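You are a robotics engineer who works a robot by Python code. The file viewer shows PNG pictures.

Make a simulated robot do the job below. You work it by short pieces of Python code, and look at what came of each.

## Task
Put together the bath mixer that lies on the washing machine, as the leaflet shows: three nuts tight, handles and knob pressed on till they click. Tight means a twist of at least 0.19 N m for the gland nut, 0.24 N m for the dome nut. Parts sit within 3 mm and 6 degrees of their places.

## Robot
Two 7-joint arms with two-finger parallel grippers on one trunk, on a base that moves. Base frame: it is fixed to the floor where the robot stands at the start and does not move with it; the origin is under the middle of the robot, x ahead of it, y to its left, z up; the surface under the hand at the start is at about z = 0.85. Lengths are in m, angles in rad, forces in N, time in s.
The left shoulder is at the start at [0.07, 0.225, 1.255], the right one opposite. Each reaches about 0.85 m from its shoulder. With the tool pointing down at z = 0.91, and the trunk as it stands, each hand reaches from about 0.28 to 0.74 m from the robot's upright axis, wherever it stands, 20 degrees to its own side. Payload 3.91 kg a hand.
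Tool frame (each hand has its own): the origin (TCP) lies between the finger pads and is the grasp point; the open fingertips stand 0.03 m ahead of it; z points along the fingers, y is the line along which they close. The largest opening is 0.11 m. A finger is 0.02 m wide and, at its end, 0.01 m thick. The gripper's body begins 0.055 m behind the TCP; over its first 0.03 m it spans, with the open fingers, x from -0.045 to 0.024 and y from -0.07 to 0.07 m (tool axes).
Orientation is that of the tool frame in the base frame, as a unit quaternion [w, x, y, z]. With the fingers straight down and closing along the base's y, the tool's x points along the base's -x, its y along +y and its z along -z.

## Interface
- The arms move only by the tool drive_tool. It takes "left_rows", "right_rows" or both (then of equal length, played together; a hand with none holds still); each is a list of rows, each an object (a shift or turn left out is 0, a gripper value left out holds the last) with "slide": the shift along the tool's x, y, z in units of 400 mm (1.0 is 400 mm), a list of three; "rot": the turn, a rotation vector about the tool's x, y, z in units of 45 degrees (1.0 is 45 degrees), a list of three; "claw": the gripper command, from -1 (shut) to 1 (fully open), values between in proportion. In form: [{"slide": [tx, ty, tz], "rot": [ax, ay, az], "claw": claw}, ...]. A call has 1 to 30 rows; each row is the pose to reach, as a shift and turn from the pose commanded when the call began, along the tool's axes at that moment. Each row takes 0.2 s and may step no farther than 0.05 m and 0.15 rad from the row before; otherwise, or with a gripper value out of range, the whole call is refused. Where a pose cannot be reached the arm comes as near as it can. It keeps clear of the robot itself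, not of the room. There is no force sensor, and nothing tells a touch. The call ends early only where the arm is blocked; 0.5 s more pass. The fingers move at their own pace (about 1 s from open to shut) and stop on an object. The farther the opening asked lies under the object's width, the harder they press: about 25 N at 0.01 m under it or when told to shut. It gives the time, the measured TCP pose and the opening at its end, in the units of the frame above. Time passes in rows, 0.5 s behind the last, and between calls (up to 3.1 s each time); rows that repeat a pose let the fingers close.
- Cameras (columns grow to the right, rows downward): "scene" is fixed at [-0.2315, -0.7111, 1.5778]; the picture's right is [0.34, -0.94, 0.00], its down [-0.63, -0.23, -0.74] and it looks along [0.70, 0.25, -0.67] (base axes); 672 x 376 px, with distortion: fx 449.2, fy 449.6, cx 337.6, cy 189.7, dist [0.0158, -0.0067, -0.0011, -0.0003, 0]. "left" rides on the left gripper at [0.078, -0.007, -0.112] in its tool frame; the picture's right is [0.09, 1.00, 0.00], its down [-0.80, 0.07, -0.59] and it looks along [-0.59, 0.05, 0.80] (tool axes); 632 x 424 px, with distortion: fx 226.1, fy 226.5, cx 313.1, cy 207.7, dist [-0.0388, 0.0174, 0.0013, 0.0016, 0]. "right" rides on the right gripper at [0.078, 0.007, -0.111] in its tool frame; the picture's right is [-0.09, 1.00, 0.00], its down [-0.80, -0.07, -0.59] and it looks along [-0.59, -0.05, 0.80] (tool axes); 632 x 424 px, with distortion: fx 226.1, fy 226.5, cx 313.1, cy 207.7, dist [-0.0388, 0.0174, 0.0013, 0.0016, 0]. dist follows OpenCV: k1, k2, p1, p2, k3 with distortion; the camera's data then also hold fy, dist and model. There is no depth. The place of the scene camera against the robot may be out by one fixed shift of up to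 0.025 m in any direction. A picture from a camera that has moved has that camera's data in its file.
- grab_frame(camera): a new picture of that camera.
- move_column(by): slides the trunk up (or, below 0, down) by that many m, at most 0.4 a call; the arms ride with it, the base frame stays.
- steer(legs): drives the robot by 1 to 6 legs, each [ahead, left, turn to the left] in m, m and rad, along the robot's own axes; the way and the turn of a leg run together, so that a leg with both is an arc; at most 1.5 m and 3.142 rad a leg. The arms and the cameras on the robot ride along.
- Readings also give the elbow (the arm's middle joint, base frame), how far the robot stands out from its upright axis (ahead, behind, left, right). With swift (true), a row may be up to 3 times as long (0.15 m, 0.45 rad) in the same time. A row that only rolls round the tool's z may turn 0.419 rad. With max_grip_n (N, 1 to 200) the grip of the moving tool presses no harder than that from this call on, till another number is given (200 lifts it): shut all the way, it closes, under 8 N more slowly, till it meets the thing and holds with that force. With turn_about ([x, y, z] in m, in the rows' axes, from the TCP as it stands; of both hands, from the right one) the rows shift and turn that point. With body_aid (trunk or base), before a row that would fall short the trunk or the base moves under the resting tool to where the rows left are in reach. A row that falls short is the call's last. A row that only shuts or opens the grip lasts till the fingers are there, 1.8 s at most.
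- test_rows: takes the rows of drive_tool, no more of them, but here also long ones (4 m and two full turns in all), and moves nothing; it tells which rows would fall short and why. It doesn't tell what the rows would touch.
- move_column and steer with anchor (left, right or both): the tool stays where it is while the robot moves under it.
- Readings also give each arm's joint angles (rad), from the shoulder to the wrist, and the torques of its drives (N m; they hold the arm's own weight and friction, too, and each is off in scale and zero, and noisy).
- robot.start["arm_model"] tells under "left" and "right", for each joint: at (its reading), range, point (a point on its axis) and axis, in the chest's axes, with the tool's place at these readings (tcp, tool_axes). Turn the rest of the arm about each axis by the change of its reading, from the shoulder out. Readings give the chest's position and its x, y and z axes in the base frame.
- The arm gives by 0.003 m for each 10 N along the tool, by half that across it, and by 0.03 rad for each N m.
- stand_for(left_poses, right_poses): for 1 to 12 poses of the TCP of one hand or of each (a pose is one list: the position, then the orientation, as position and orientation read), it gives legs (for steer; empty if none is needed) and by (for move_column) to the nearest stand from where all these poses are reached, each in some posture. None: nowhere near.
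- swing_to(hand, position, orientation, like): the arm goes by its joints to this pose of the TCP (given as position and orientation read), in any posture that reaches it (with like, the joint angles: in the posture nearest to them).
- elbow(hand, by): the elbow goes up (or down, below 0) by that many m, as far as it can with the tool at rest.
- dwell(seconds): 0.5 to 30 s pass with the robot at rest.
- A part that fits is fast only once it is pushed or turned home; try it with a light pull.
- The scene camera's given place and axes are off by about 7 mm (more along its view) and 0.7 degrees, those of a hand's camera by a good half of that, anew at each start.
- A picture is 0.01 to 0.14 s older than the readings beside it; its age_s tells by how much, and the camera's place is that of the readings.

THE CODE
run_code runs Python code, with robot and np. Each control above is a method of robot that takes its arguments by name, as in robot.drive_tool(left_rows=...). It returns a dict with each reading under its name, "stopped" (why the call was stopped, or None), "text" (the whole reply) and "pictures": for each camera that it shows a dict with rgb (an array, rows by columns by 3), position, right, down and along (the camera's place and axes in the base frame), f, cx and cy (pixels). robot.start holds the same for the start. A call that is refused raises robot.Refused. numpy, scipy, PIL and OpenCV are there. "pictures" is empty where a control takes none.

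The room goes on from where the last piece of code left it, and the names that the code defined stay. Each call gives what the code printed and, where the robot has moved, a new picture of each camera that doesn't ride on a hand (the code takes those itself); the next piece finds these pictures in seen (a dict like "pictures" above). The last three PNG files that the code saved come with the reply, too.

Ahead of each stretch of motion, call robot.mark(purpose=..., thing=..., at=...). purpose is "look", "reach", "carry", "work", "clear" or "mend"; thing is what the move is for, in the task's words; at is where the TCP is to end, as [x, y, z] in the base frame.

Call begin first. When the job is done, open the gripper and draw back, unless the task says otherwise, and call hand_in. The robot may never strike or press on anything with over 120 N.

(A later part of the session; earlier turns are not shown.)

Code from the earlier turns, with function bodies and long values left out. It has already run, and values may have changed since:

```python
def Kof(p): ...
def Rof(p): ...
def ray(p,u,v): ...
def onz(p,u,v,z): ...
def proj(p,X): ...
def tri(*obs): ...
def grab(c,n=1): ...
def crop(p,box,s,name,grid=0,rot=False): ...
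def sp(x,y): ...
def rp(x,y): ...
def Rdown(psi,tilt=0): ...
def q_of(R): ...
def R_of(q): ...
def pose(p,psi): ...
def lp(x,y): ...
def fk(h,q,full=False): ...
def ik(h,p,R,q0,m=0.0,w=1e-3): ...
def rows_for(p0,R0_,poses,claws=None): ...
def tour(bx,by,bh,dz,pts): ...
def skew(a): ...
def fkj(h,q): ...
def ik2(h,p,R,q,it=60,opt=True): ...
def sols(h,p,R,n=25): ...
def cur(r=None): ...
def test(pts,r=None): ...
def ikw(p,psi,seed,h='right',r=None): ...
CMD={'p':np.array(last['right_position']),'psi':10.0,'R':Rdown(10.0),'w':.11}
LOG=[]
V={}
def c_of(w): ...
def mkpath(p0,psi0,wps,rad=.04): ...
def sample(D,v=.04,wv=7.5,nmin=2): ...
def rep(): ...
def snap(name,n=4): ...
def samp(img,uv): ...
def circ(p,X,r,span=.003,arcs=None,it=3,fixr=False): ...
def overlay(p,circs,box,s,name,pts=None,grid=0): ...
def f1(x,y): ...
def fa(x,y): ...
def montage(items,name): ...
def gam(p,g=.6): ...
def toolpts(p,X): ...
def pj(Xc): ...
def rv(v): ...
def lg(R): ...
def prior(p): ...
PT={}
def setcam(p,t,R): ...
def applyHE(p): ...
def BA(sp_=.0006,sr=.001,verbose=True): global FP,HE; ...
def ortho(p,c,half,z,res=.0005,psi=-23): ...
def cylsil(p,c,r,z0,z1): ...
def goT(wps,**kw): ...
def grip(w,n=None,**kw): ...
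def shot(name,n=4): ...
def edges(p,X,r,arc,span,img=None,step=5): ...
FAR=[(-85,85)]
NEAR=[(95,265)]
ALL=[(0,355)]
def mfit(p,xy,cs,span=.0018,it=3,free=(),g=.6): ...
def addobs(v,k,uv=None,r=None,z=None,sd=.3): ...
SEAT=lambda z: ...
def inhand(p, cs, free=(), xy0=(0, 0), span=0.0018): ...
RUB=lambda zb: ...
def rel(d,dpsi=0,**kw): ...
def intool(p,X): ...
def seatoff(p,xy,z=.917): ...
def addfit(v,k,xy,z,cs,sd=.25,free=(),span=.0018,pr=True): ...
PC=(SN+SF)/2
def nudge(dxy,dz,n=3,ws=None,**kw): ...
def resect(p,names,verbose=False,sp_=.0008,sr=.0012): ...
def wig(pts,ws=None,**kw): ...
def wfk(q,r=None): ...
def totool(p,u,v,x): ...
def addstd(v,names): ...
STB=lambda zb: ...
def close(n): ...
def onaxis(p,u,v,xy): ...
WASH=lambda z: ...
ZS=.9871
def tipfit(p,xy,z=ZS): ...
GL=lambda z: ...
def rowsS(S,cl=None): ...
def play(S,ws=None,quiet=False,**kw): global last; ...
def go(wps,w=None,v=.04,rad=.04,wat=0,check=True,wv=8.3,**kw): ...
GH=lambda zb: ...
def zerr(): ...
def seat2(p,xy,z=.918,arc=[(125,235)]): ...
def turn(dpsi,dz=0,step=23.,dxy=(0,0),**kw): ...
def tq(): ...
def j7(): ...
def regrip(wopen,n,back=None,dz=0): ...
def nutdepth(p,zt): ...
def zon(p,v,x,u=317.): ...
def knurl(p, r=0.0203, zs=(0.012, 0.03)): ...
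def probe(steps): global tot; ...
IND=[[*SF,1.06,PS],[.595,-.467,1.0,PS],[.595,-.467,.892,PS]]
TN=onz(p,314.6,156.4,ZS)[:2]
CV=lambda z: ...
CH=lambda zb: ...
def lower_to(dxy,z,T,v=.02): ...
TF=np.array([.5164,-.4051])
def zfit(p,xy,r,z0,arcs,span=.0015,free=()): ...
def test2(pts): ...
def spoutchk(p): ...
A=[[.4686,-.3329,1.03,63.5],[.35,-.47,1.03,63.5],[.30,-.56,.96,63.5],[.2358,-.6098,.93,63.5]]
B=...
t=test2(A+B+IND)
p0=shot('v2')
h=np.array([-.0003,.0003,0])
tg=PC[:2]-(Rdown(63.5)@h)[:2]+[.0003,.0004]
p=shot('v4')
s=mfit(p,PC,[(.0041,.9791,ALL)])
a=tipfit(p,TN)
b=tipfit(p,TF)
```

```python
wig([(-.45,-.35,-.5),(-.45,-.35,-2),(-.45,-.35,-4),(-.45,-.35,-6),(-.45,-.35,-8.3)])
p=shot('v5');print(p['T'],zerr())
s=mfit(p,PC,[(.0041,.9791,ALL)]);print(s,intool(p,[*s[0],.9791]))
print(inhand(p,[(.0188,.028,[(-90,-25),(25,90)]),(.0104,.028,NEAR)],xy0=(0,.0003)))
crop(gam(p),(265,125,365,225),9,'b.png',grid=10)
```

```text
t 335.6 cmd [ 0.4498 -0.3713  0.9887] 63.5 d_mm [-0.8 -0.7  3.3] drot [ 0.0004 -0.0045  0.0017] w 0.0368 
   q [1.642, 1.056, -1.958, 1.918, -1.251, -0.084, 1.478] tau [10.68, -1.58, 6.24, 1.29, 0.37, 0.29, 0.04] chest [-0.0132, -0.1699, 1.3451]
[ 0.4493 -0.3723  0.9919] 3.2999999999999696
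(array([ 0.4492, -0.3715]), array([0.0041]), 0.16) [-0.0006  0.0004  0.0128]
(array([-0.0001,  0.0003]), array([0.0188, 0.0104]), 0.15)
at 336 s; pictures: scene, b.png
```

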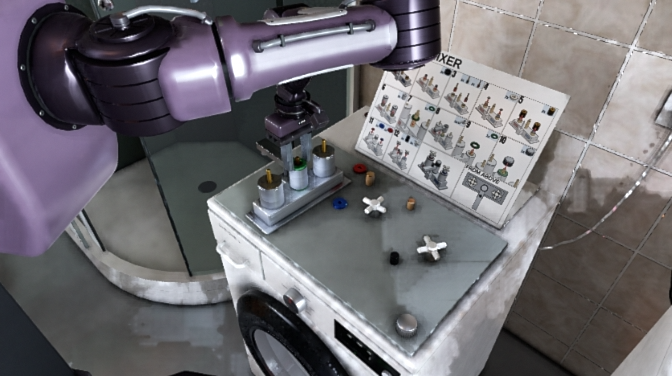

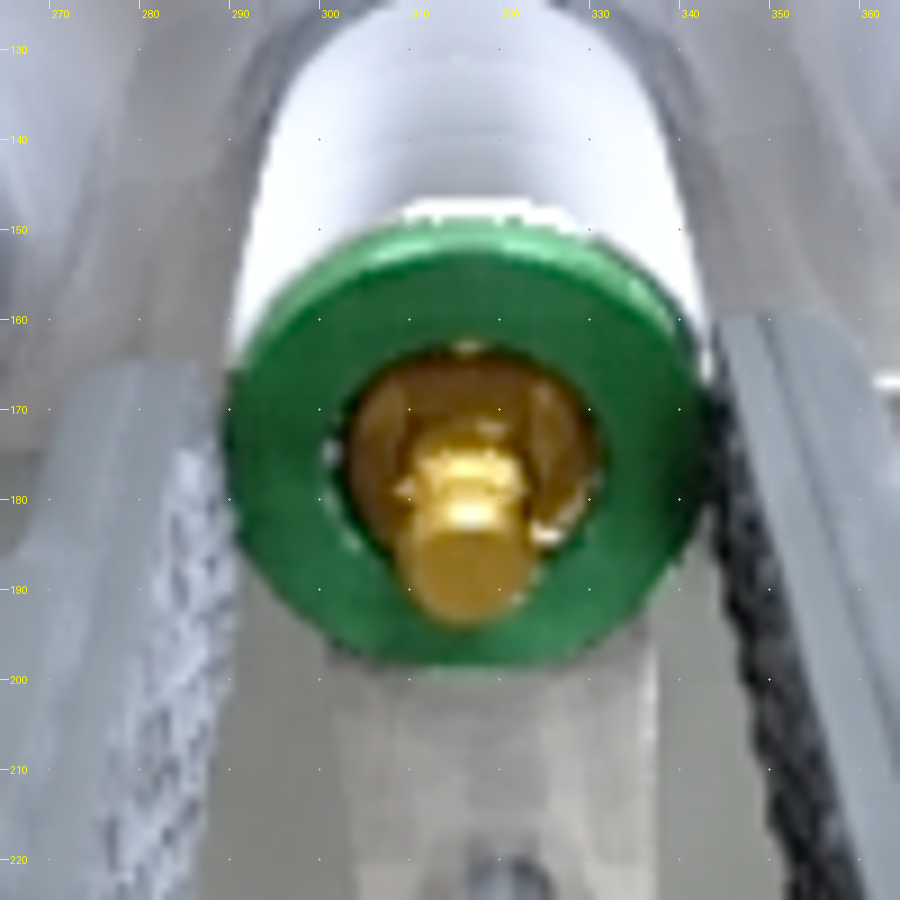

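```python
robot.mark(purpose='clear',thing='second green ring',at=[.4493,-.3716,1.03])
wig([(0,0,2.5),(0,0,3),(0,0,3)],[.056,.056,.056])
p=shot('v6');print(p['T'],zerr())
s=mfit(p,PC,[(.0041,.9791,ALL)]);print(s)
ax=s[0]
print('ring top',zfit(p,ax,.0188,.963,[(-90,-25),(25,90)]),zfit(p,ax,.0104,.963,NEAR,span=.001))
print('hub top',zfit(p,ax,.02,.958,[(140,220)],span=.001))
crop(gam(p),(265,125,365,225),9,'b.png',grid=10)
crop(grab('scene',4),(270,140,330,200),14,'a.png')
```

```text
t 336.5 cmd [ 0.4498 -0.3713  0.9917] 63.5 d_mm [-1.4  1.2  0.6] drot [ 0.0004 -0.0045  0.0017] w 0.0558 
   q [1.644, 1.058, -1.957, 1.922, -1.255, -0.082, 1.482] tau [13.59, 0.18, 7.66, 1.17, -0.14, 0.08, -0.08] chest [-0.0116, -0.1701, 1.3448]
[ 0.4489 -0.3705  0.993 ] 0.5999999999999339
(array([ 0.4491, -0.3705]), array([0.0041]), 0.14)
ring top (np.float64(0.964), array([ 0.    , -0.0001]), array([0.0188]), 0.13) (np.float64(0.9628), array([-0.,  0.]), array([0.0104]), 0.21)
hub top (np.float64(0.9618), array([-0.0001,  0.0001]), array([0.02]), 0.18)
at 337 s; pictures: scene, b.png, a.png
```

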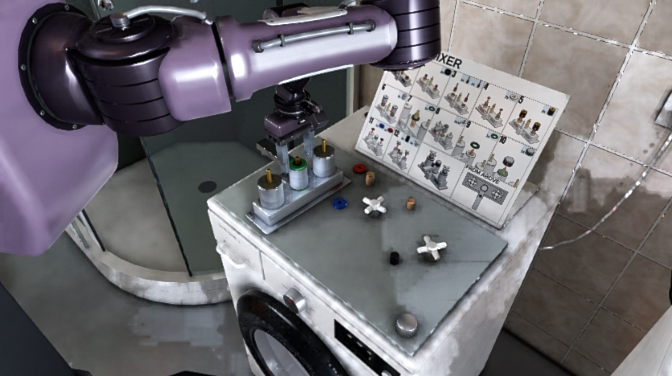

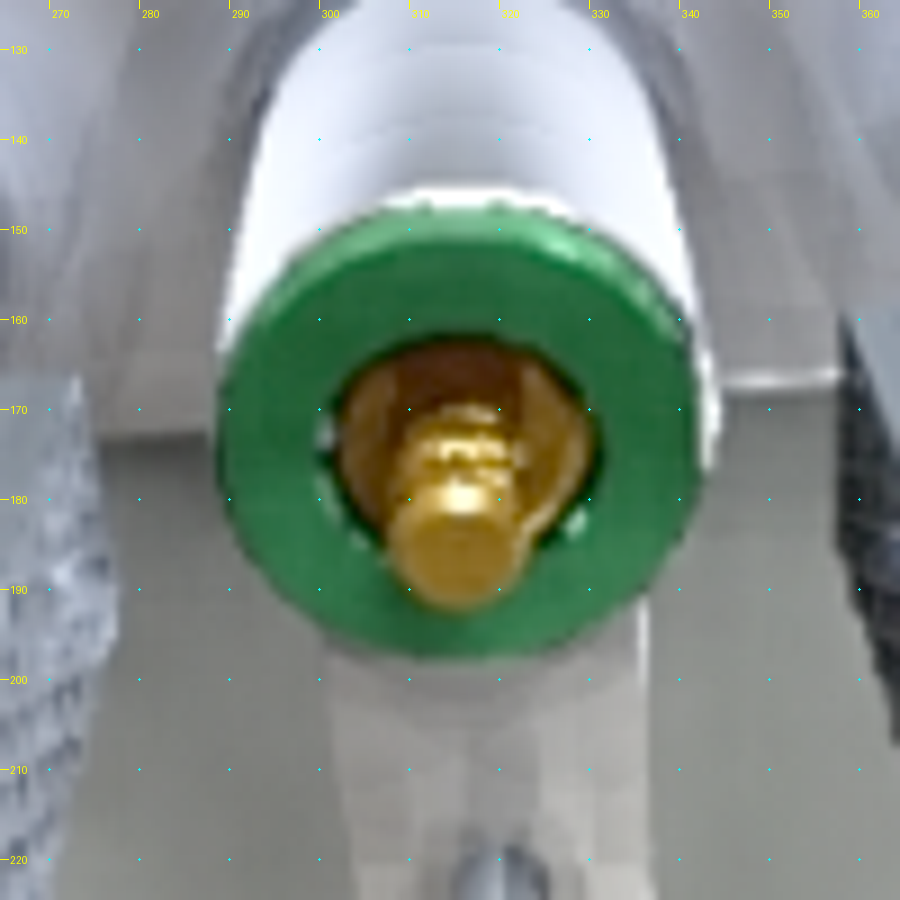

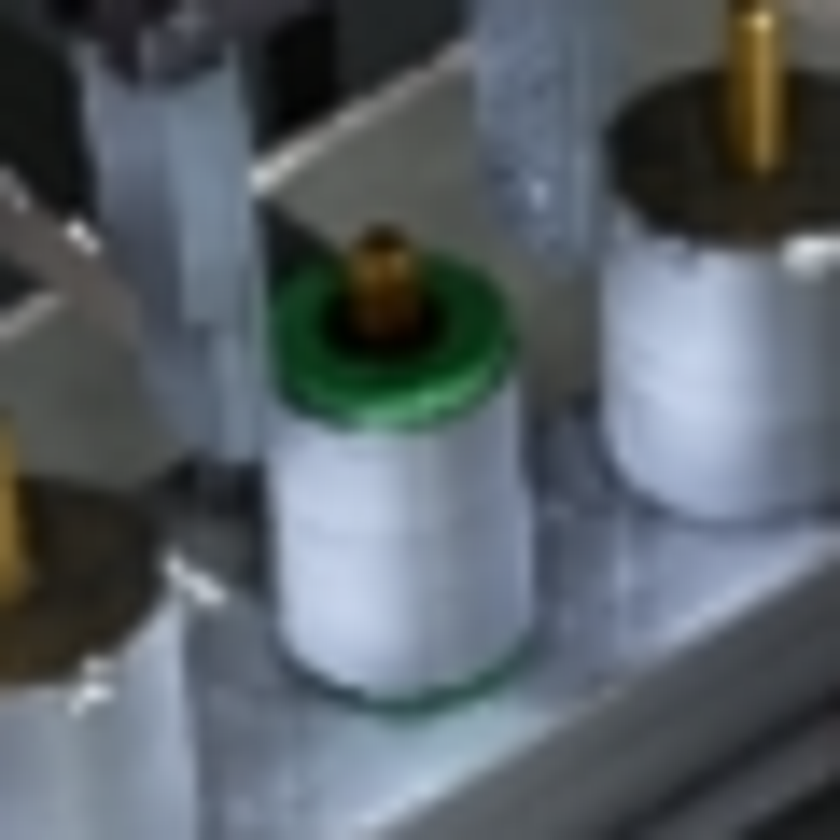

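```python
DN=np.array([.2072,-.6762])
sc=[]
for k,q in V.items():
    try:
        u=proj(q,np.array([[*DN,.885],[*DN,.861]]))
        dd=(np.r_[DN,.87]-q['position'])@q['along']
        if dd>0 and (u[:,0]>15).all() and (u[:,0]<617).all() and (u[:,1]>15).all() and (u[:,1]<225).all(): sc.append((round(np.linalg.norm(u[0]-u[1]),1),k,u[0].round()))
    except Exception as e: pass
sc=sorted(sc,key=lambda t:-t[0]);print(sc[:12])
it=[]
for _,k,u in sc[:2]+[s_ for s_ in sc if s_[1]=='v3']:
    it.append((gam(V[k]),(int(u[0])-45,max(0,int(u[1])-45),int(u[0])+45,max(0,int(u[1])-45)+90),5))
montage(it,'a.png');crop(grab('scene',6),(388,305,428,345),18,'b.png',grid=5)
```

```text
[(np.float64(32.2), 'g1', array([612., 198.])), (np.float64(31.6), 'c1', array([581., 150.])), (np.float64(17.0), 'r2', array([432.,  92.])), (np.float64(16.8), 'r3', array([431.,  92.])), (np.float64(15.8), 'h4', array([ 73., 224.])), (np.float64(15.1), 'n4', array([ 88., 220.])), (np.float64(8.9), 'r1', array([396.,  79.])), (np.float64(8.8), 'R0', array([154.,  63.])), (np.float64(3.5), 'v2', array([294.,  54.])), (np.float64(2.8), 'v3', array([296.,  52.])), (np.float64(1.8), 'v1', array([300.,  50.]))]
at 337 s; pictures: a.png, b.png
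```

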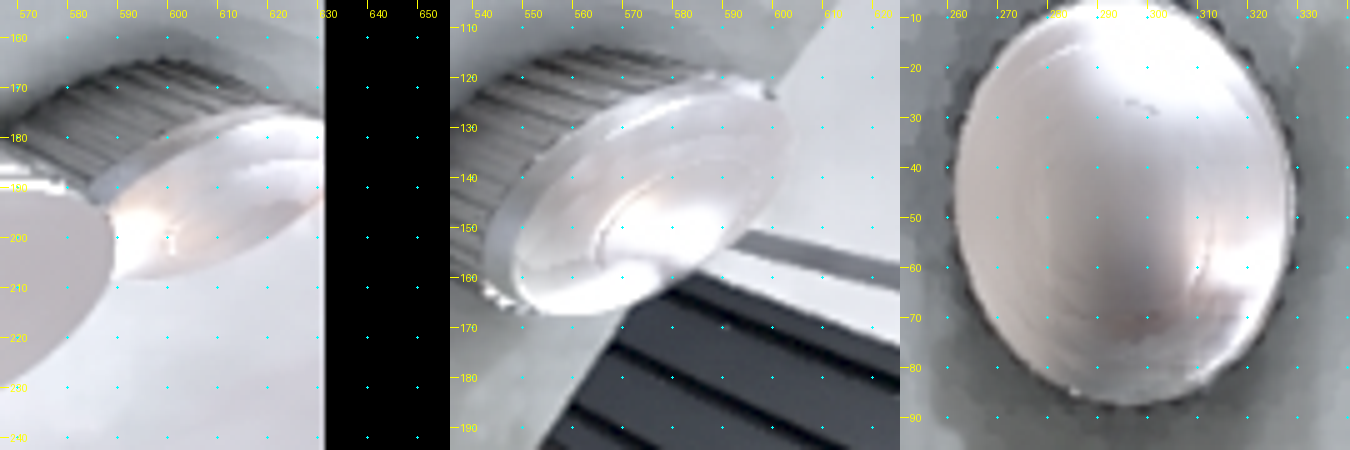

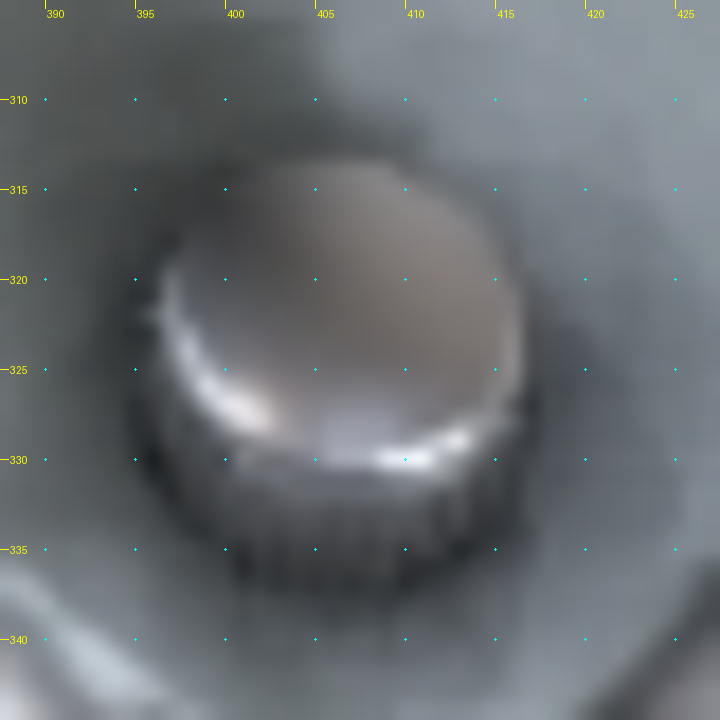

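```python
for k in('v1','v2','v3'):
    print(k,mfit(V[k],DN,[(.019,.883,[(-180,180)])],free=[0],span=.002))
DN=mfit(V['v1'],DN,[(.019,.883,[(-180,180)])],free=[0],span=.002)[0]
for k in('c1','r2'):
    print(k,zfit(V[k],DN,.0185,.883,[(-60,60)]),zfit(V[k],DN,.0195,.861,[(130,230)]))
overlay(V['c1'],[([*DN,.883],.0185),([*DN,.879],.0195),([*DN,.861],.0195)],(510,95,620,185),9,'a.png')
A=[[.4498,-.3713,1.03,63.5],[.35,-.47,1.03,95],[.29,-.57,.96,130],[*DN,.935,153.5],[*DN,.893,153.5]]
B=[[*DN,.94,153.5],[.33,-.52,.95,230],[.42,-.43,1.04,290],[.4488,-.3716,1.035,306],[.4488,-.3716,.995,306],[.4488,-.3716,.995,200],[.4488,-.3716,.995,90],[.4488,-.3716,.995,-15]]
print(test2(A+B+[[.4488,-.3716,1.05,20]]+IND))
```

```text
v1 (array([ 0.2057, -0.677 ]), array([0.0187]), 0.21)
v2 (array([ 0.208 , -0.6762]), array([0.0181]), 0.35)
v3 (array([ 0.2072, -0.677 ]), array([0.0166]), 0.07)
c1 (np.float64(0.8812), array([0.0001, 0.    ]), array([0.0185]), 0.38) (np.float64(0.8599), array([0.0003, 0.0003]), array([0.0195]), 0.29)
r2 (np.float64(0.8858), array([-0.0001, -0.0001]), array([0.0185]), 0.21) (np.float64(0.8647), array([0.0013, 0.0013]), array([0.0195]), 0.24)
every row is in reach
at 337 s; pictures: scene, a.png
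```

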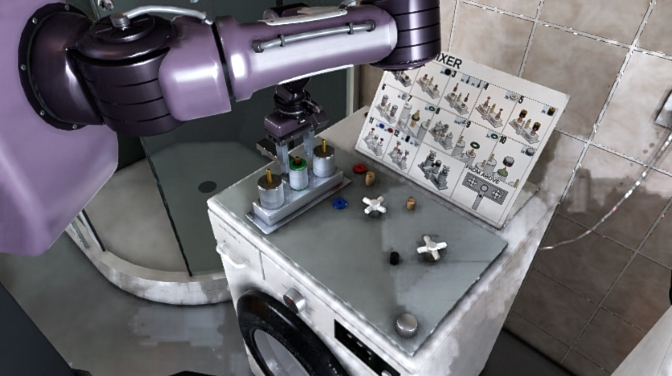

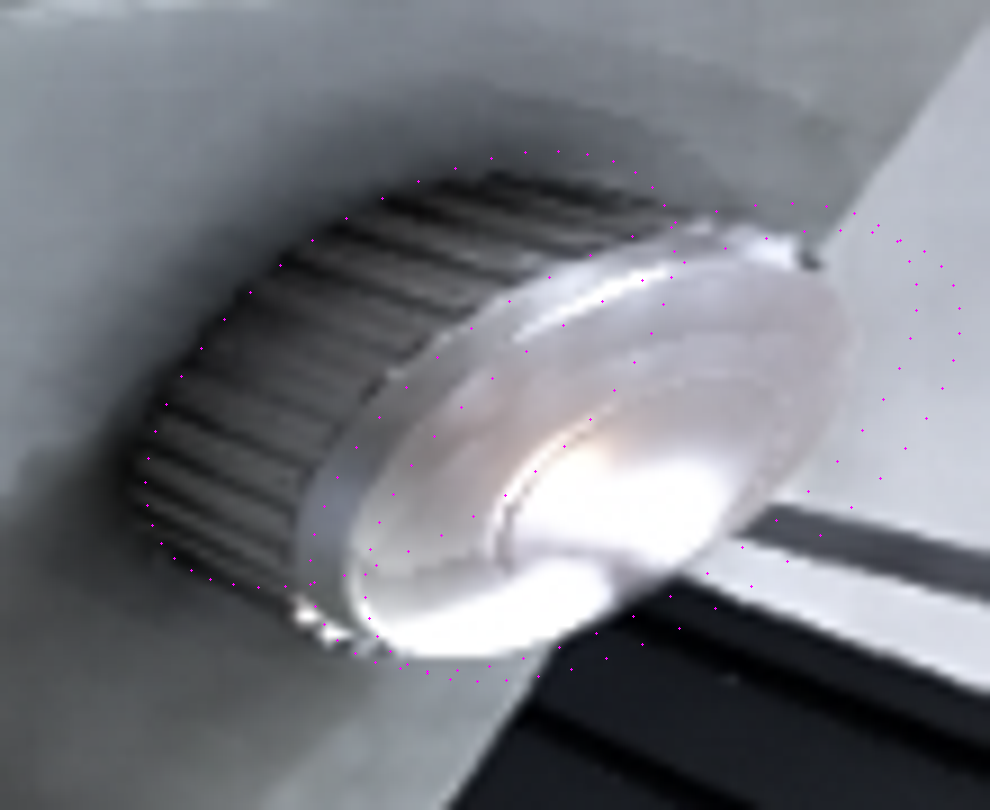

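```python
DN=np.array([.2072,-.6766])
robot.mark(purpose='reach',thing='dome nut',at=[*DN,.893])
go([[.4498,-.3713,1.035,63.5],[.35,-.47,1.03,95],[.29,-.57,.96,125],[*DN,.955,153.5],[*DN,.93,153.5]],rad=.03)
p=shot('w1');print(p['T'])
for r_,z_ in((.0172,.881),):
    G=mfit(p,DN,[(r_,z_,FAR),(.018,.861,[(130,230)])],free=[0,1],span=.002);print(G,intool(p,[*G[0],.881]))
overlay(gam(p),[([*G[0],.881],G[1][0]),([*G[0],.861],G[1][1])],(265,110,365,210),9,'a.png')
```

```text
t 339.9 cmd [ 0.2072 -0.6766  0.93  ] 153.5 d_mm [0.8 1.3 0.2] drot [-0.0019  0.0005  0.0065] w 0.0558 
   q [1.457, 2.222, -2.091, 1.953, -0.97, -0.154, -1.272] tau [-3.41, 2.48, 6.8, 1.83, 0.01, -0.09, 0.0] chest [-0.0138, -0.1697, 1.3486]
[ 0.208  -0.676   0.9301]
(array([ 0.2083, -0.6775]), array([0.0167, 0.017 ]), 0.13) [0.0009 0.001  0.0491]
at 340 s; pictures: scene, a.png
```

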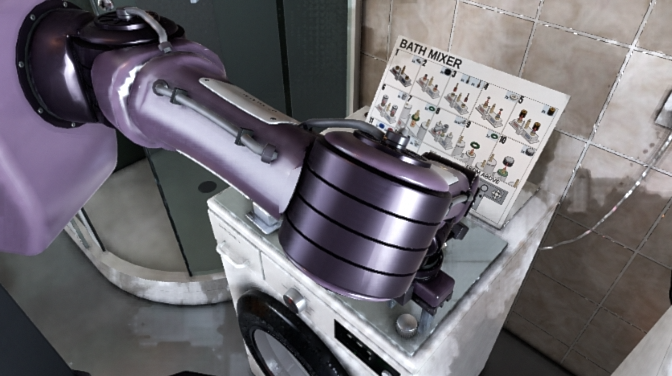

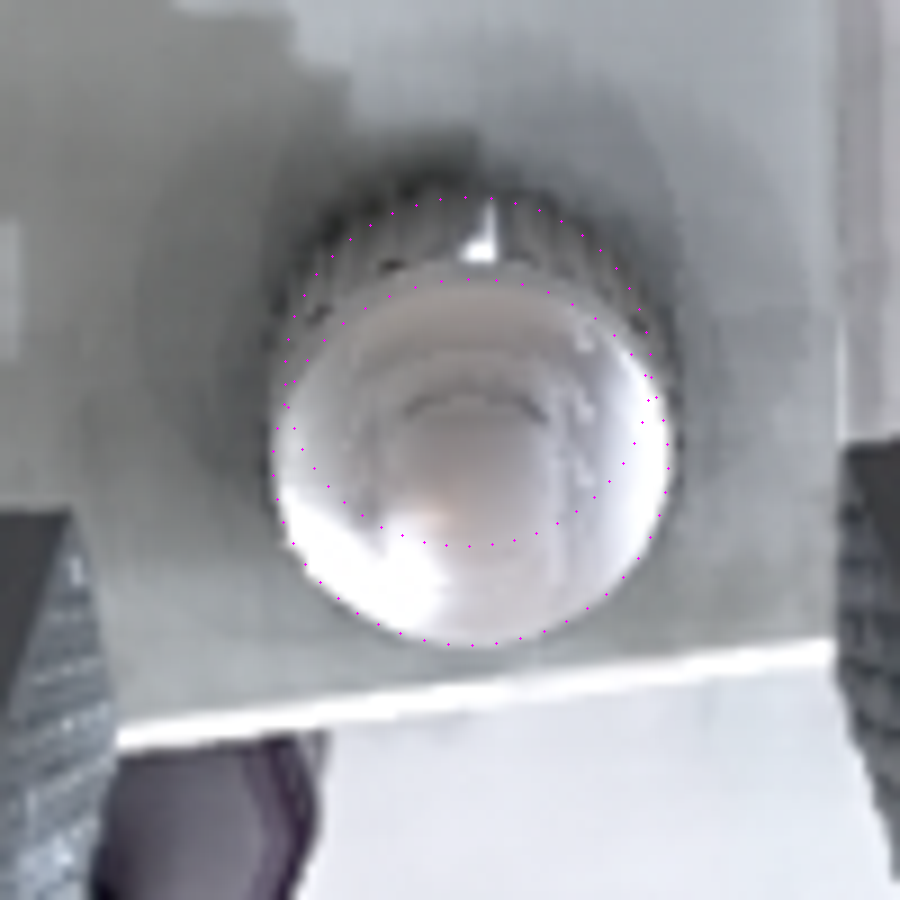

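```python
lower_to((.8,.8),.8937,p['T'],v=.015);print(zerr())
close(20)
robot.mark(purpose='carry',thing='dome nut',at=[.4488,-.3716,1.005])
p0=shot('w2')
wig([(0,0,2),(0,0,7),(0,0,14)])
p=shot('w3');print(p0['T'],p['T'])
zb=p0['T'][2]-.861
for q in(p0,p): print(inhand(q,[(.0168,zb-.02,FAR),(.018,zb,[(130,230)])],free=[0,1],xy0=(.0003,.0003)))
montage([(gam(p0),(255,125,375,225),5),(gam(p),(255,125,375,225),5)],'a.png')
```

```text
t 341.4 cmd [ 0.2076 -0.6777  0.8936] 153.5 d_mm [-0.7  0.4  1. ] drot [-0.0019  0.0005  0.0046] w 0.0558 
   q [1.471, 2.15, -2.208, 1.888, -0.86, -0.159, -1.274] tau [-2.32, 1.52, 5.69, 1.52, -0.01, -0.06, 0.0] chest [-0.0133, -0.1709, 1.3431]
1.0378645378544826
t 342.9 cmd [ 0.2076 -0.6777  0.8936] 153.5 d_mm [-0.7  1.1  0.8] drot [0.0014 0.0058 0.0026] w 0.034 
   q [1.471, 2.149, -2.204, 1.883, -0.866, -0.15, -1.276] tau [-2.87, 1.63, 5.9, 1.29, -0.11, -0.11, -0.02] chest [-0.0133, -0.1709, 1.3431]
t 344.0 cmd [ 0.2076 -0.6777  0.9076] 153.5 d_mm [-1.6  0.3  0.1] drot [0.0014 0.0058 0.0026] w 0.034 
   q [1.445, 2.176, -2.143, 1.916, -0.908, -0.145, -1.267] tau [-3.26, 2.36, 6.44, 1.72, -0.15, 0.09, 0.02] chest [-0.0135, -0.171, 1.3431]
[ 0.2072 -0.6771  0.8946] [ 0.2066 -0.6775  0.9082]
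(array([0.0003, 0.0004]), array([0.0167, 0.0178]), 0.15)
(array([0.0007, 0.0003]), array([0.0168, 0.0177]), 0.15)
at 344 s; pictures: scene, a.png
```

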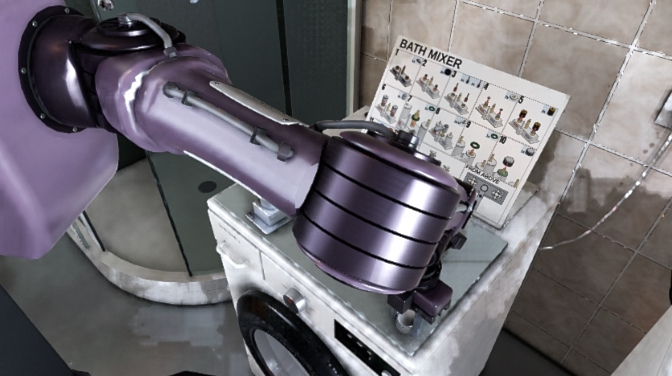

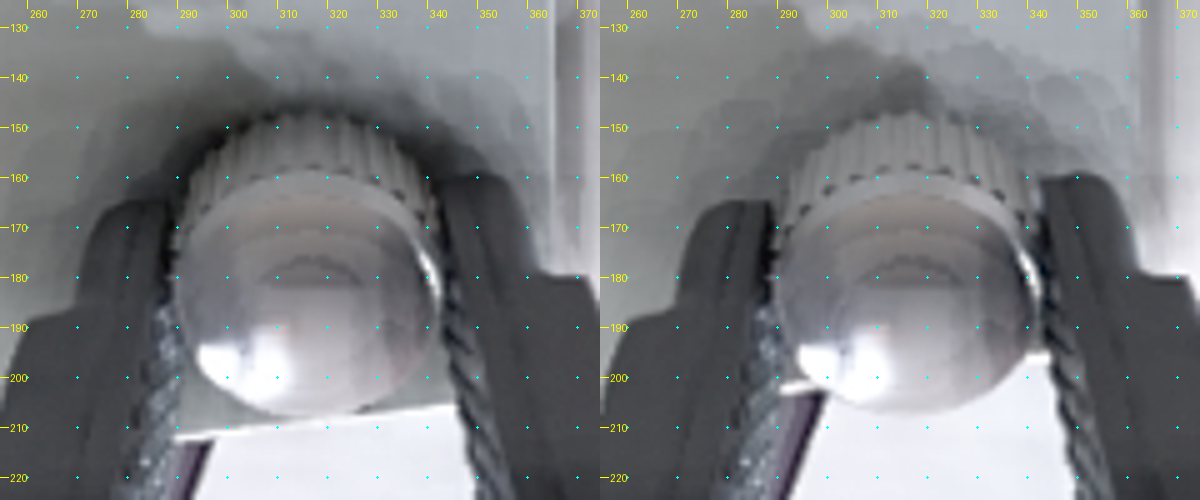

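```python
h=np.array([.0005,.0003,0]);tg=PC[:2]-(Rdown(306)@h)[:2]+[.0003,0]
go([[.212,-.672,.94,160],[.33,-.52,.955,225],[.42,-.43,1.045,285],[*tg,1.04,306],[*tg,1.017,306]],rad=.025)
p=shot('w4');print(p['T'])
a=tipfit(p,TN);print('tipN',a,TN, proj(p,[*TF,ZS]))
g=mfit(p,PC,[(.02,.9585,[(130,230)])]);print('hub',g,intool(p,[*g[0],.9585]))
g=mfit(p,PC,[(.0188,.9635,[(130,230)])],span=.001);print('ring',g,intool(p,[*g[0],.9635]))
print(intool(p,[*(PC[:2]+a[0]-TN),.979]))
print(inhand(p,[(.0168,zb-.02,FAR),(.0178,zb,[(130,230)])],xy0=(.0003,.0003)))
crop(p,(0,0,632,424),2,'a.png');overlay(gam(p),[([*g[0],.9635],.0188),([*g[0],.9585],.02)],(265,105,365,215),9,'b.png')
```

```text
t 348.7 cmd [ 0.4493 -0.3721  1.017 ] 306.0 d_mm [-0.5 -0.4  0.1] drot [ 0.0045 -0.      0.0027] w 0.0 
   q [1.812, 1.058, -2.072, 1.965, -1.255, -0.003, -2.717] tau [12.71, -2.1, 7.87, 0.23, 0.02, 0.08, 0.01] chest [-0.0124, -0.17, 1.3413]
[ 0.4487 -0.3719  1.0177]
tipN (array([ 0.3821, -0.337 ]), array([0.0039]), 0.05) [ 0.3819 -0.338 ] [[362.4112 240.8119]]
hub (array([ 0.4497, -0.3707]), array([0.02]), 0.09) [0.0001 0.0014 0.0592]
ring (array([ 0.4504, -0.3696]), array([0.0188]), 0.12) [0.0006 0.0026 0.0542]
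[0.0007 0.001  0.0387]
(array([-0.0002, -0.0001]), array([0.0168, 0.0178]), 0.35)
at 349 s; pictures: scene, a.png, b.png
```

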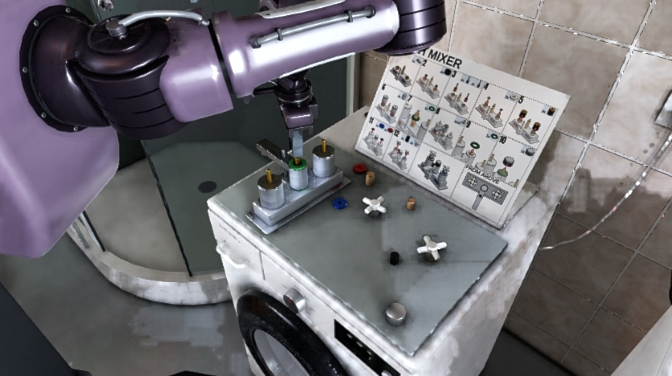

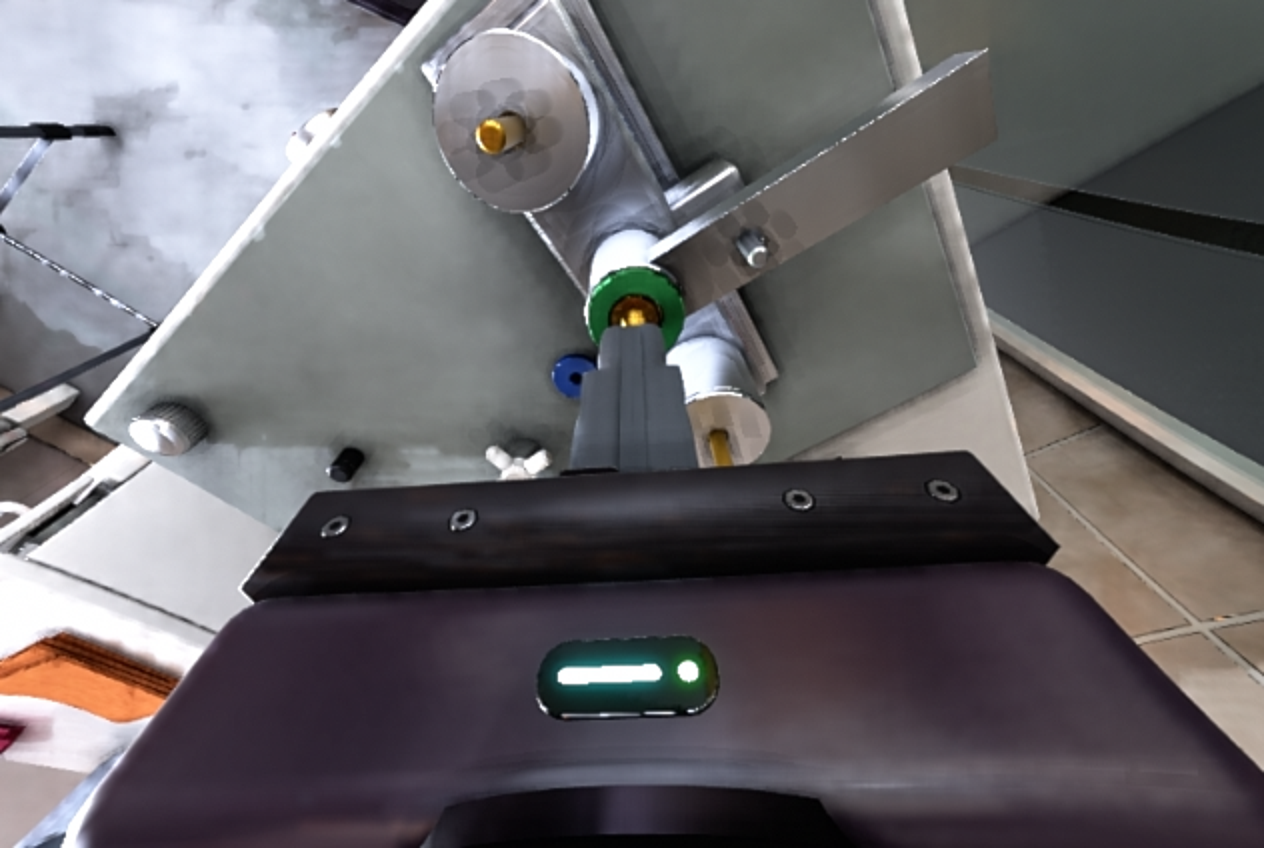

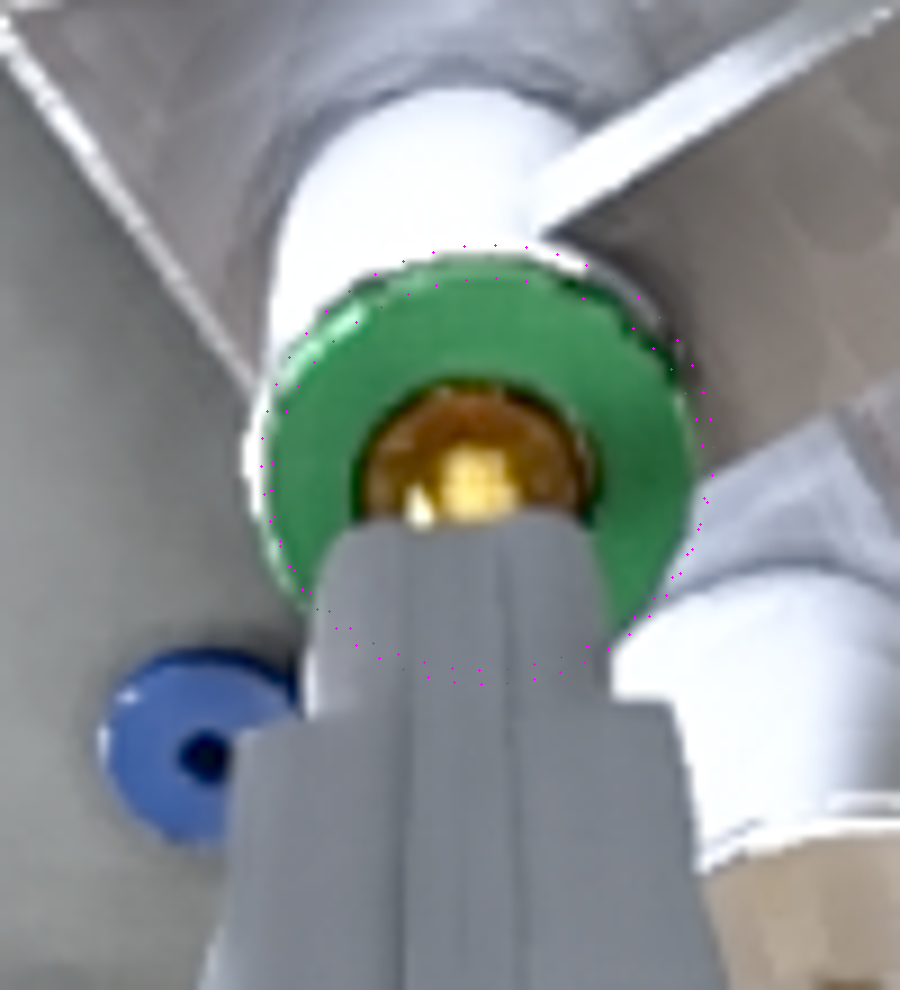

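```python
s=grab('scene',6);crop(s,(375,293,420,335),18,'a.png',grid=5);crop(gam(p),(55,190,115,240),14,'b.png',grid=5)
print(onz(p,77,215.5,.882))
print(LOG[-1][2]['text'][:900])
```

```text
[ 0.2222 -0.6458  0.882 ]
time_s: 348.7
left_position: [0.4886, -0.0973, 1.2884]
left_orientation: [-0.001, -0.088, 0.996, 0.0]
left_width: 0.1101
left_joint angles: [2.302, -0.035, -2.007, 1.197, -1.466, 0.836, 2.681]
left_joint torques: [17.33, 3.08, 4.08, -6.75, -0.04, -0.03, -0.07]
left_elbow: [0.2412, 0.0771, 1.5356]
right_position: [0.4488, -0.3725, 1.0171]
right_orientation: [-0.001, 0.453, 0.892, 0.002]
right_width: 0.0
right_joint angles: [1.812, 1.058, -2.072, 1.965, -1.255, -0.003, -2.717]
right_joint torques: [12.71, -2.1, 7.87, 0.23, 0.02, 0.08, 0.01]
right_elbow: [0.2921, -0.5966, 1.3727]
right joints allow a turn about the tool's z of: [5.76, -0.349]
trunk travel left (down, up): [-0.84, 0.1]
robot x, y, heading: [-0.0186, -0.1643, 0.174]
stands out: [0.564, 0.265, 0.284, 0.557]
chest position: [-0.0124, -0.17, 1.3413]
chest axes: [[0.9845, 0.1751, -0.004], [-0.1751, 0.9845, 0.0019], [0.0043, -0.00
at 349 s; pictures: a.png, b.png
```

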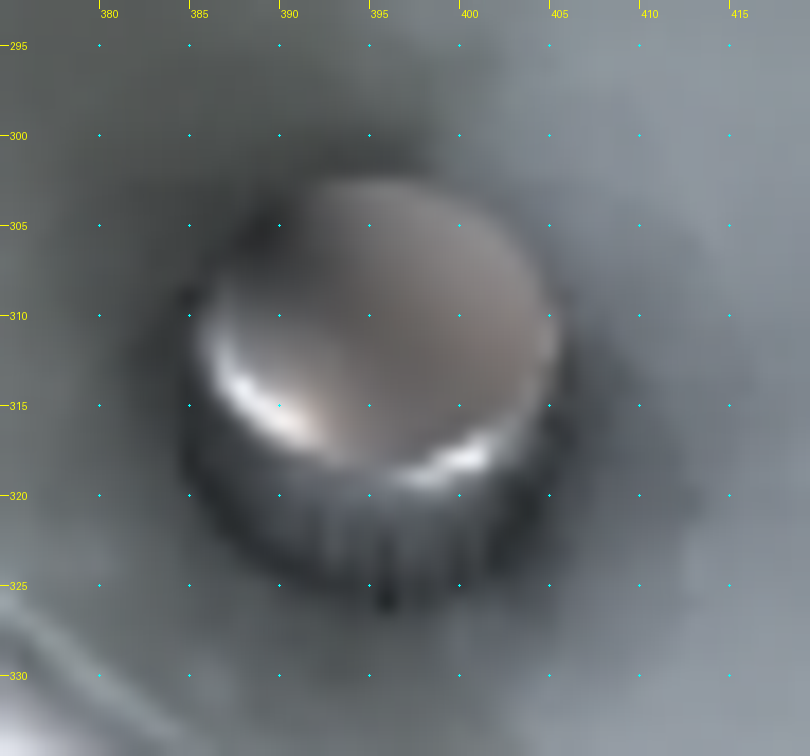

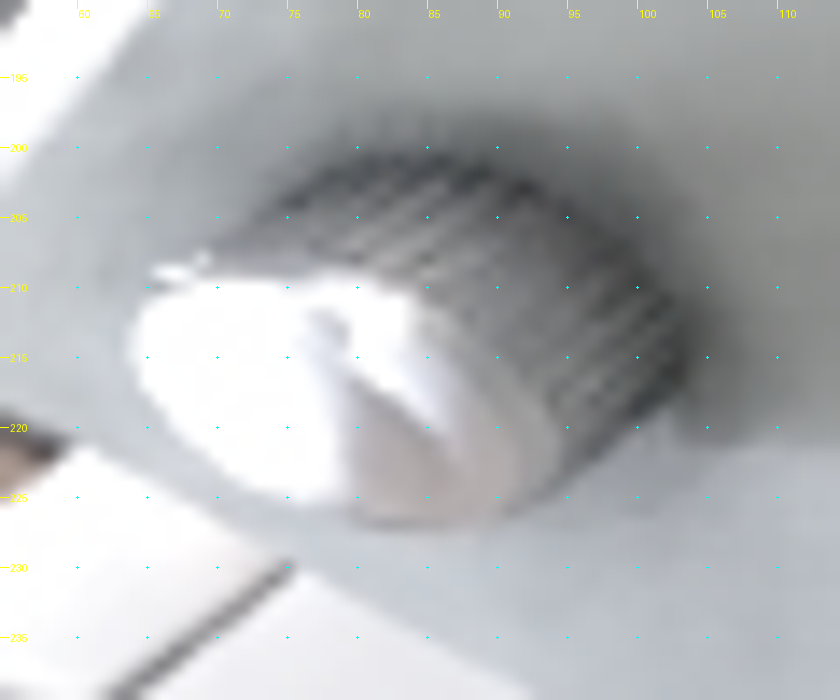

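```python
s=seen['scene']
dsc=onz(s,395.5,310.5,.882)-onz(s,406.5,321.8,.882);print(DN+dsc[:2])
G=mfit(p,DN+dsc[:2],[(.0178,.861,[(130,230)]),(.0168,.881,[(-60,60)])],span=.003);print(G)
DN2=(DN+dsc[:2]+G[0])/2
A=[[.4493,-.3721,1.04,306],[.36,-.46,1.035,280],[.30,-.56,.96,245],[*DN2,.955,222],[*DN2,.93,222]]
B=[[*DN2,.892,222],[*DN2,.94,222],[.33,-.52,.955,255],[.42,-.43,1.045,295],[.4488,-.3716,1.035,306],[.4488,-.3716,.995,306],[.4488,-.3716,.995,200],[.4488,-.3716,.995,90],[.4488,-.3716,.995,-15],[.4488,-.3716,1.05,20]]
t=test2(A+B+IND);print(t)
if 'every row' in t:
    robot.mark(purpose='mend',thing='dome nut',at=[*DN2,.892])
    go(A,w=.056,wat=2,rad=.03)
    p=shot('w5');print(p['T'])
    G=mfit(p,DN2,[(.0168,.881,FAR),(.0178,.861,[(130,230)])],span=.003);print(G,intool(p,[*G[0],.881]))
    overlay(gam(p),[([*G[0],.881],G[1][0]),([*G[0],.861],G[1][1])],(265,110,365,210),9,'a.png')
```

```text
[ 0.2227 -0.653 ]
(array([ 0.222 , -0.6538]), array([0.0178, 0.0168]), 0.51)
every row is in reach
t 351.9 cmd [ 0.2224 -0.6534  0.93  ] 222.0 d_mm [-0.4 -0.3  1.5] drot [0.     0.     0.0035] w 0.0563 
   q [1.606, 2.236, -2.131, 1.995, -1.082, -0.232, -2.423] tau [-3.28, 0.24, 6.39, 2.35, 0.03, -0.05, -0.07] chest [-0.013, -0.1701, 1.3455]
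[ 0.2221 -0.6535  0.9315]
(array([ 0.2222, -0.6548]), array([0.0168, 0.0178]), 0.18) [-0.0008  0.001   0.0505]
at 352 s; pictures: scene, a.png
```

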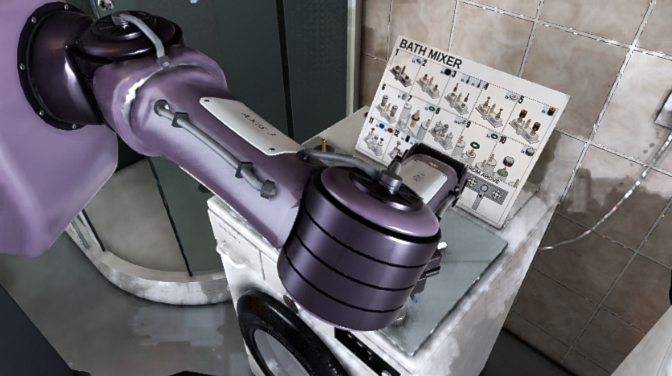

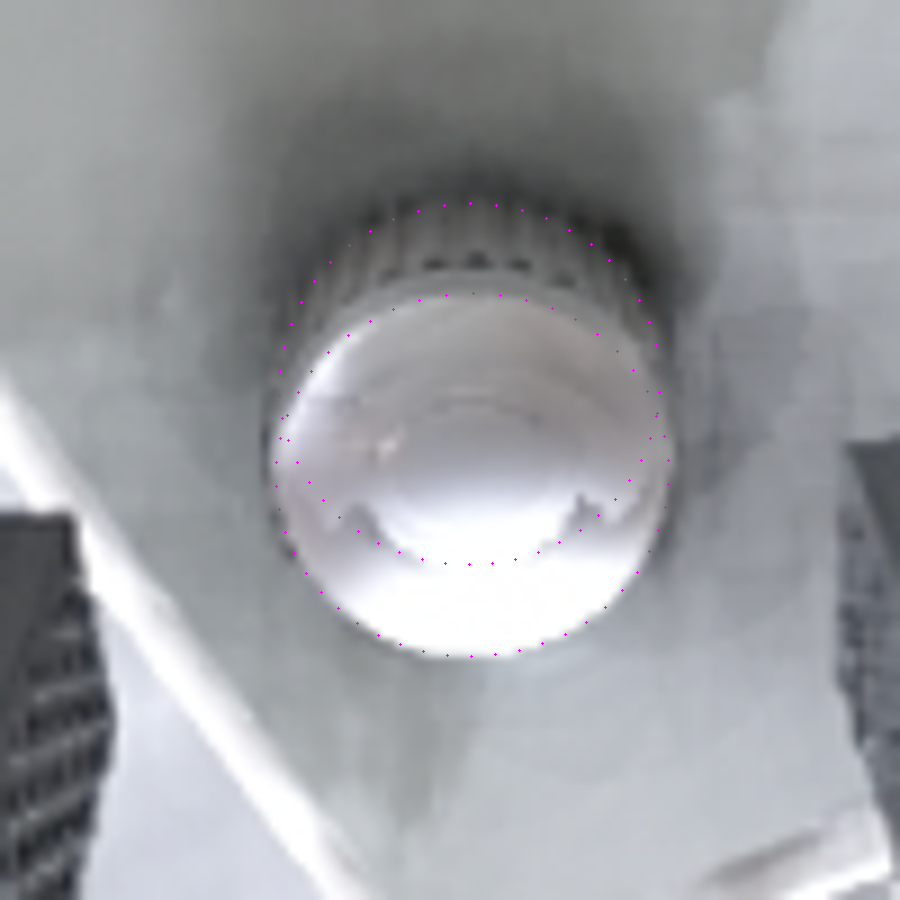

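```python
lower_to((-.8,.8),.892,p['T'],v=.015);print(zerr())
close(200)
p0=shot('w6')
robot.mark(purpose='carry',thing='dome nut',at=[.4488,-.3716,1.005])
go([[*(CMD['p']+[0,0,.018]),222],[*(CMD['p']+[.03,.03,.024]),228]],v=.012,rad=.01)
p=shot('w7');print(p0['T'],p['T'])
zb=p0['T'][2]-.861
for q in(p0,p): print(inhand(q,[(.0168,zb-.02,FAR),(.018,zb,[(130,230)])],free=[0,1],xy0=(.0003,.0003)))
montage([(gam(p0),(255,125,375,225),5),(gam(p),(255,125,375,225),5)],'a.png')
```

```text
t 353.2 cmd [ 0.2223 -0.6545  0.8905] 222.0 d_mm [-2.2  0.5  0.1] drot [0.     0.     0.0035] w 0.0563 
   q [1.651, 2.171, -2.293, 1.909, -0.953, -0.25, -2.454] tau [-2.19, -0.73, 6.56, 2.52, -0.03, -0.04, 0.01] chest [-0.0132, -0.1701, 1.345]
0.06077668733939223
t 354.6 cmd [ 0.2223 -0.6545  0.8905] 222.0 d_mm [-0.2  0.9  0.1] drot [0.     0.     0.0035] w 0.034 
   q [1.651, 2.166, -2.293, 1.906, -0.955, -0.244, -2.45] tau [-2.72, -0.62, 5.62, 2.06, -0.06, 0.04, -0.03] chest [-0.0134, -0.1696, 1.345]
t 356.5 cmd [ 0.2523 -0.6245  0.9145] 228.0 d_mm [ 0.8 -0.1 -0.5] drot [ 0.      0.     -0.0017] w 0.034 
   q [1.635, 2.1, -2.208, 2.004, -1.042, -0.265, -2.389] tau [-0.52, -0.73, 6.74, 2.26, -0.1, 0.1, -0.03] chest [-0.0134, -0.1711, 1.3436]
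[ 0.2219 -0.6532  0.8911] [ 0.2531 -0.6247  0.915 ]
(array([-0.0003,  0.0003]), array([0.0165, 0.018 ]), 0.16)
(array([-0.0003,  0.0003]), array([0.0165, 0.0184]), 0.16)
at 357 s; pictures: scene, a.png
```

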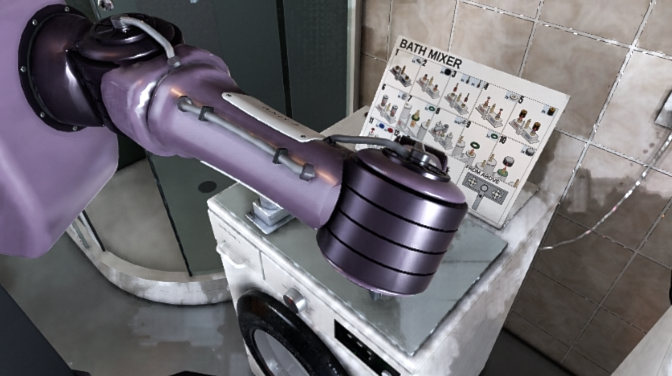

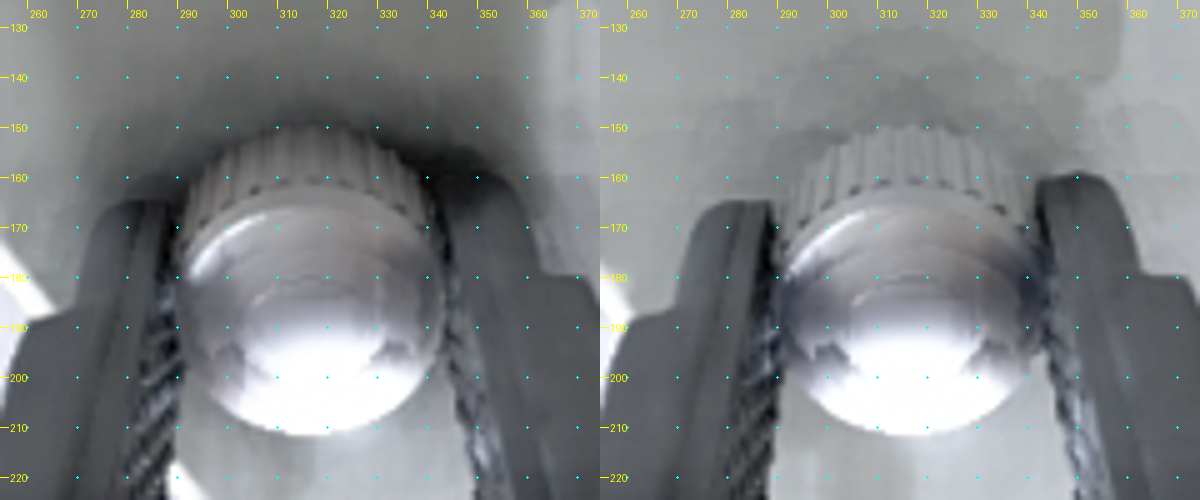

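```python
tg=np.array([.4497,-.371])
go([[.33,-.52,.935,255],[.42,-.43,1.045,295],[*tg,1.038,306],[*tg,1.0125,306]],rad=.03,v=.025)
p=shot('w8');print(p['T'])
def nutchk(p):
    a=tipfit(p,TN);print('via tip',intool(p,[*(PC[:2]+a[0]-TN),.979]))
    g=mfit(p,PC,[(.02,.9585,[(130,230)])]);print('hub',intool(p,[*g[0],.9585]),g[2])
    g=mfit(p,PC,[(.0188,.960,[(140,220)])],span=.001);print('ring',intool(p,[*g[0],.9635]),g[2])
    print('nut',inhand(p,[(.0165,zb-.02,FAR),(.018,zb,[(130,230)])],xy0=(-.0003,.0003)))
nutchk(p);crop(gam(p),(265,105,365,215),8,'b.png',grid=10)
```

```text
t 360.5 cmd [ 0.4497 -0.371   1.0125] 306.0 d_mm [-0.2  0.1  0.9] drot [ 0.      0.     -0.0072] w 0.034 
   q [1.778, 1.054, -2.047, 1.957, -1.258, -0.017, -2.712] tau [13.66, -1.91, 8.2, 0.87, -0.05, 0.01, 0.02] chest [-0.0123, -0.1689, 1.3427]
[ 0.4505 -0.3715  1.0134]
via tip [ 0.0003 -0.      0.0344]
hub [-0.0005  0.0002  0.0549] 0.08
ring [0.0012 0.0003 0.0499] 0.1
nut (array([0.0001, 0.0002]), array([0.0165, 0.018 ]), 0.14)
at 360 s; pictures: scene, b.png
```

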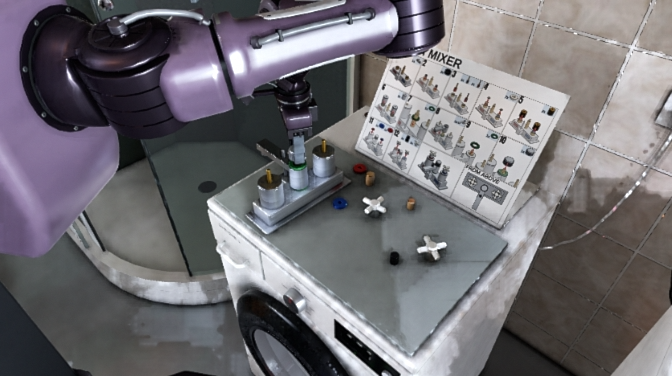

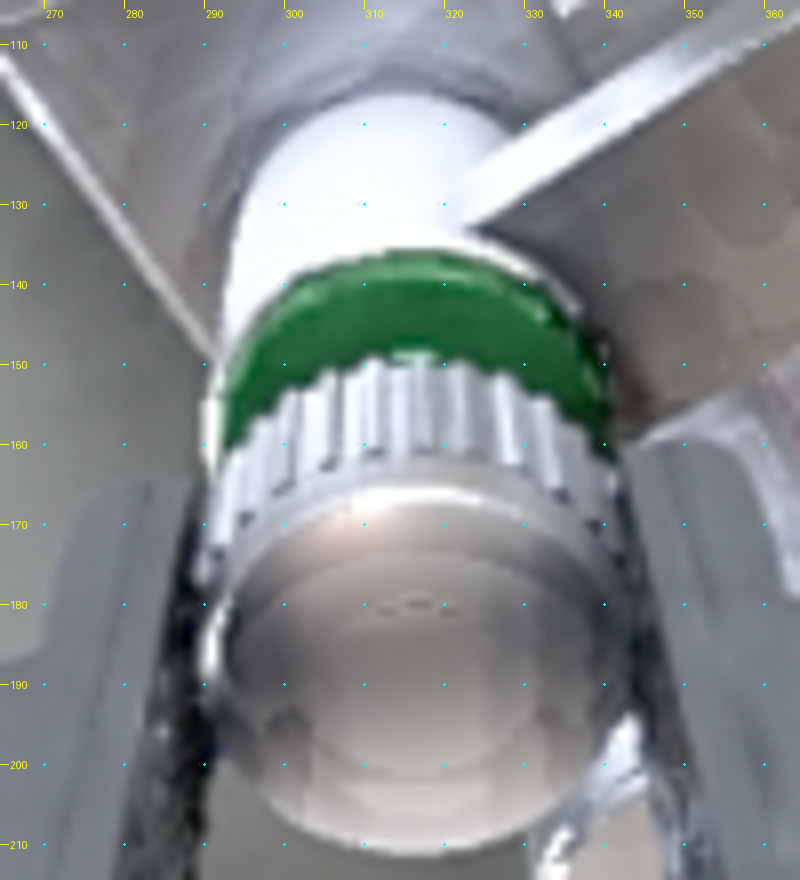

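```python
wig([(0,0,-2),(0,0,-4.5),(0,0,-7),(0,0,-9.5)])
p=shot('w9');print(p['T'],zerr(),'nut bottom',p['T'][2]-zb)
if zerr()<1.8:
    wig([(0,0,-2),(0,0,-4.5)])
    p=shot('w10');print(p['T'],zerr(),'nut bottom',p['T'][2]-zb)
nutchk(p);crop(gam(p),(265,105,365,215),8,'b.png',grid=10)
```

```text
t 361.5 cmd [ 0.4497 -0.371   1.003 ] 306.0 d_mm [ 0.1 -0.5 -0.1] drot [ 0.      0.     -0.0072] w 0.034 
   q [1.758, 1.047, -2.053, 1.944, -1.237, -0.033, -2.717] tau [13.35, -1.78, 7.88, 0.52, 0.01, 0.0, -0.03] chest [-0.0122, -0.1684, 1.3427]
[ 0.4498 -0.3709  1.0031] -0.09999999999998899 nut bottom 0.9730297744484216
t 362.0 cmd [ 0.4497 -0.371   0.9985] 306.0 d_mm [ 0.1 -0.7  2.2] drot [-0.0027 -0.0009 -0.0063] w 0.034 
   q [1.751, 1.044, -2.054, 1.943, -1.234, -0.038, -2.717] tau [10.75, -1.58, 6.74, 1.09, 0.63, 0.31, -0.08] chest [-0.0124, -0.17, 1.3415]
[ 0.4496 -0.3717  1.0017] 2.1999999999999797 nut bottom 0.971605763818785
via tip [-0.0003  0.0003  0.0227]
hub [-0.0009  0.0006  0.0432] 0.11
ring [0.0008 0.0008 0.0382] 0.12
nut (array([0.0002, 0.0002]), array([0.0165, 0.018 ]), 0.13)
at 362 s; pictures: scene, b.png
```

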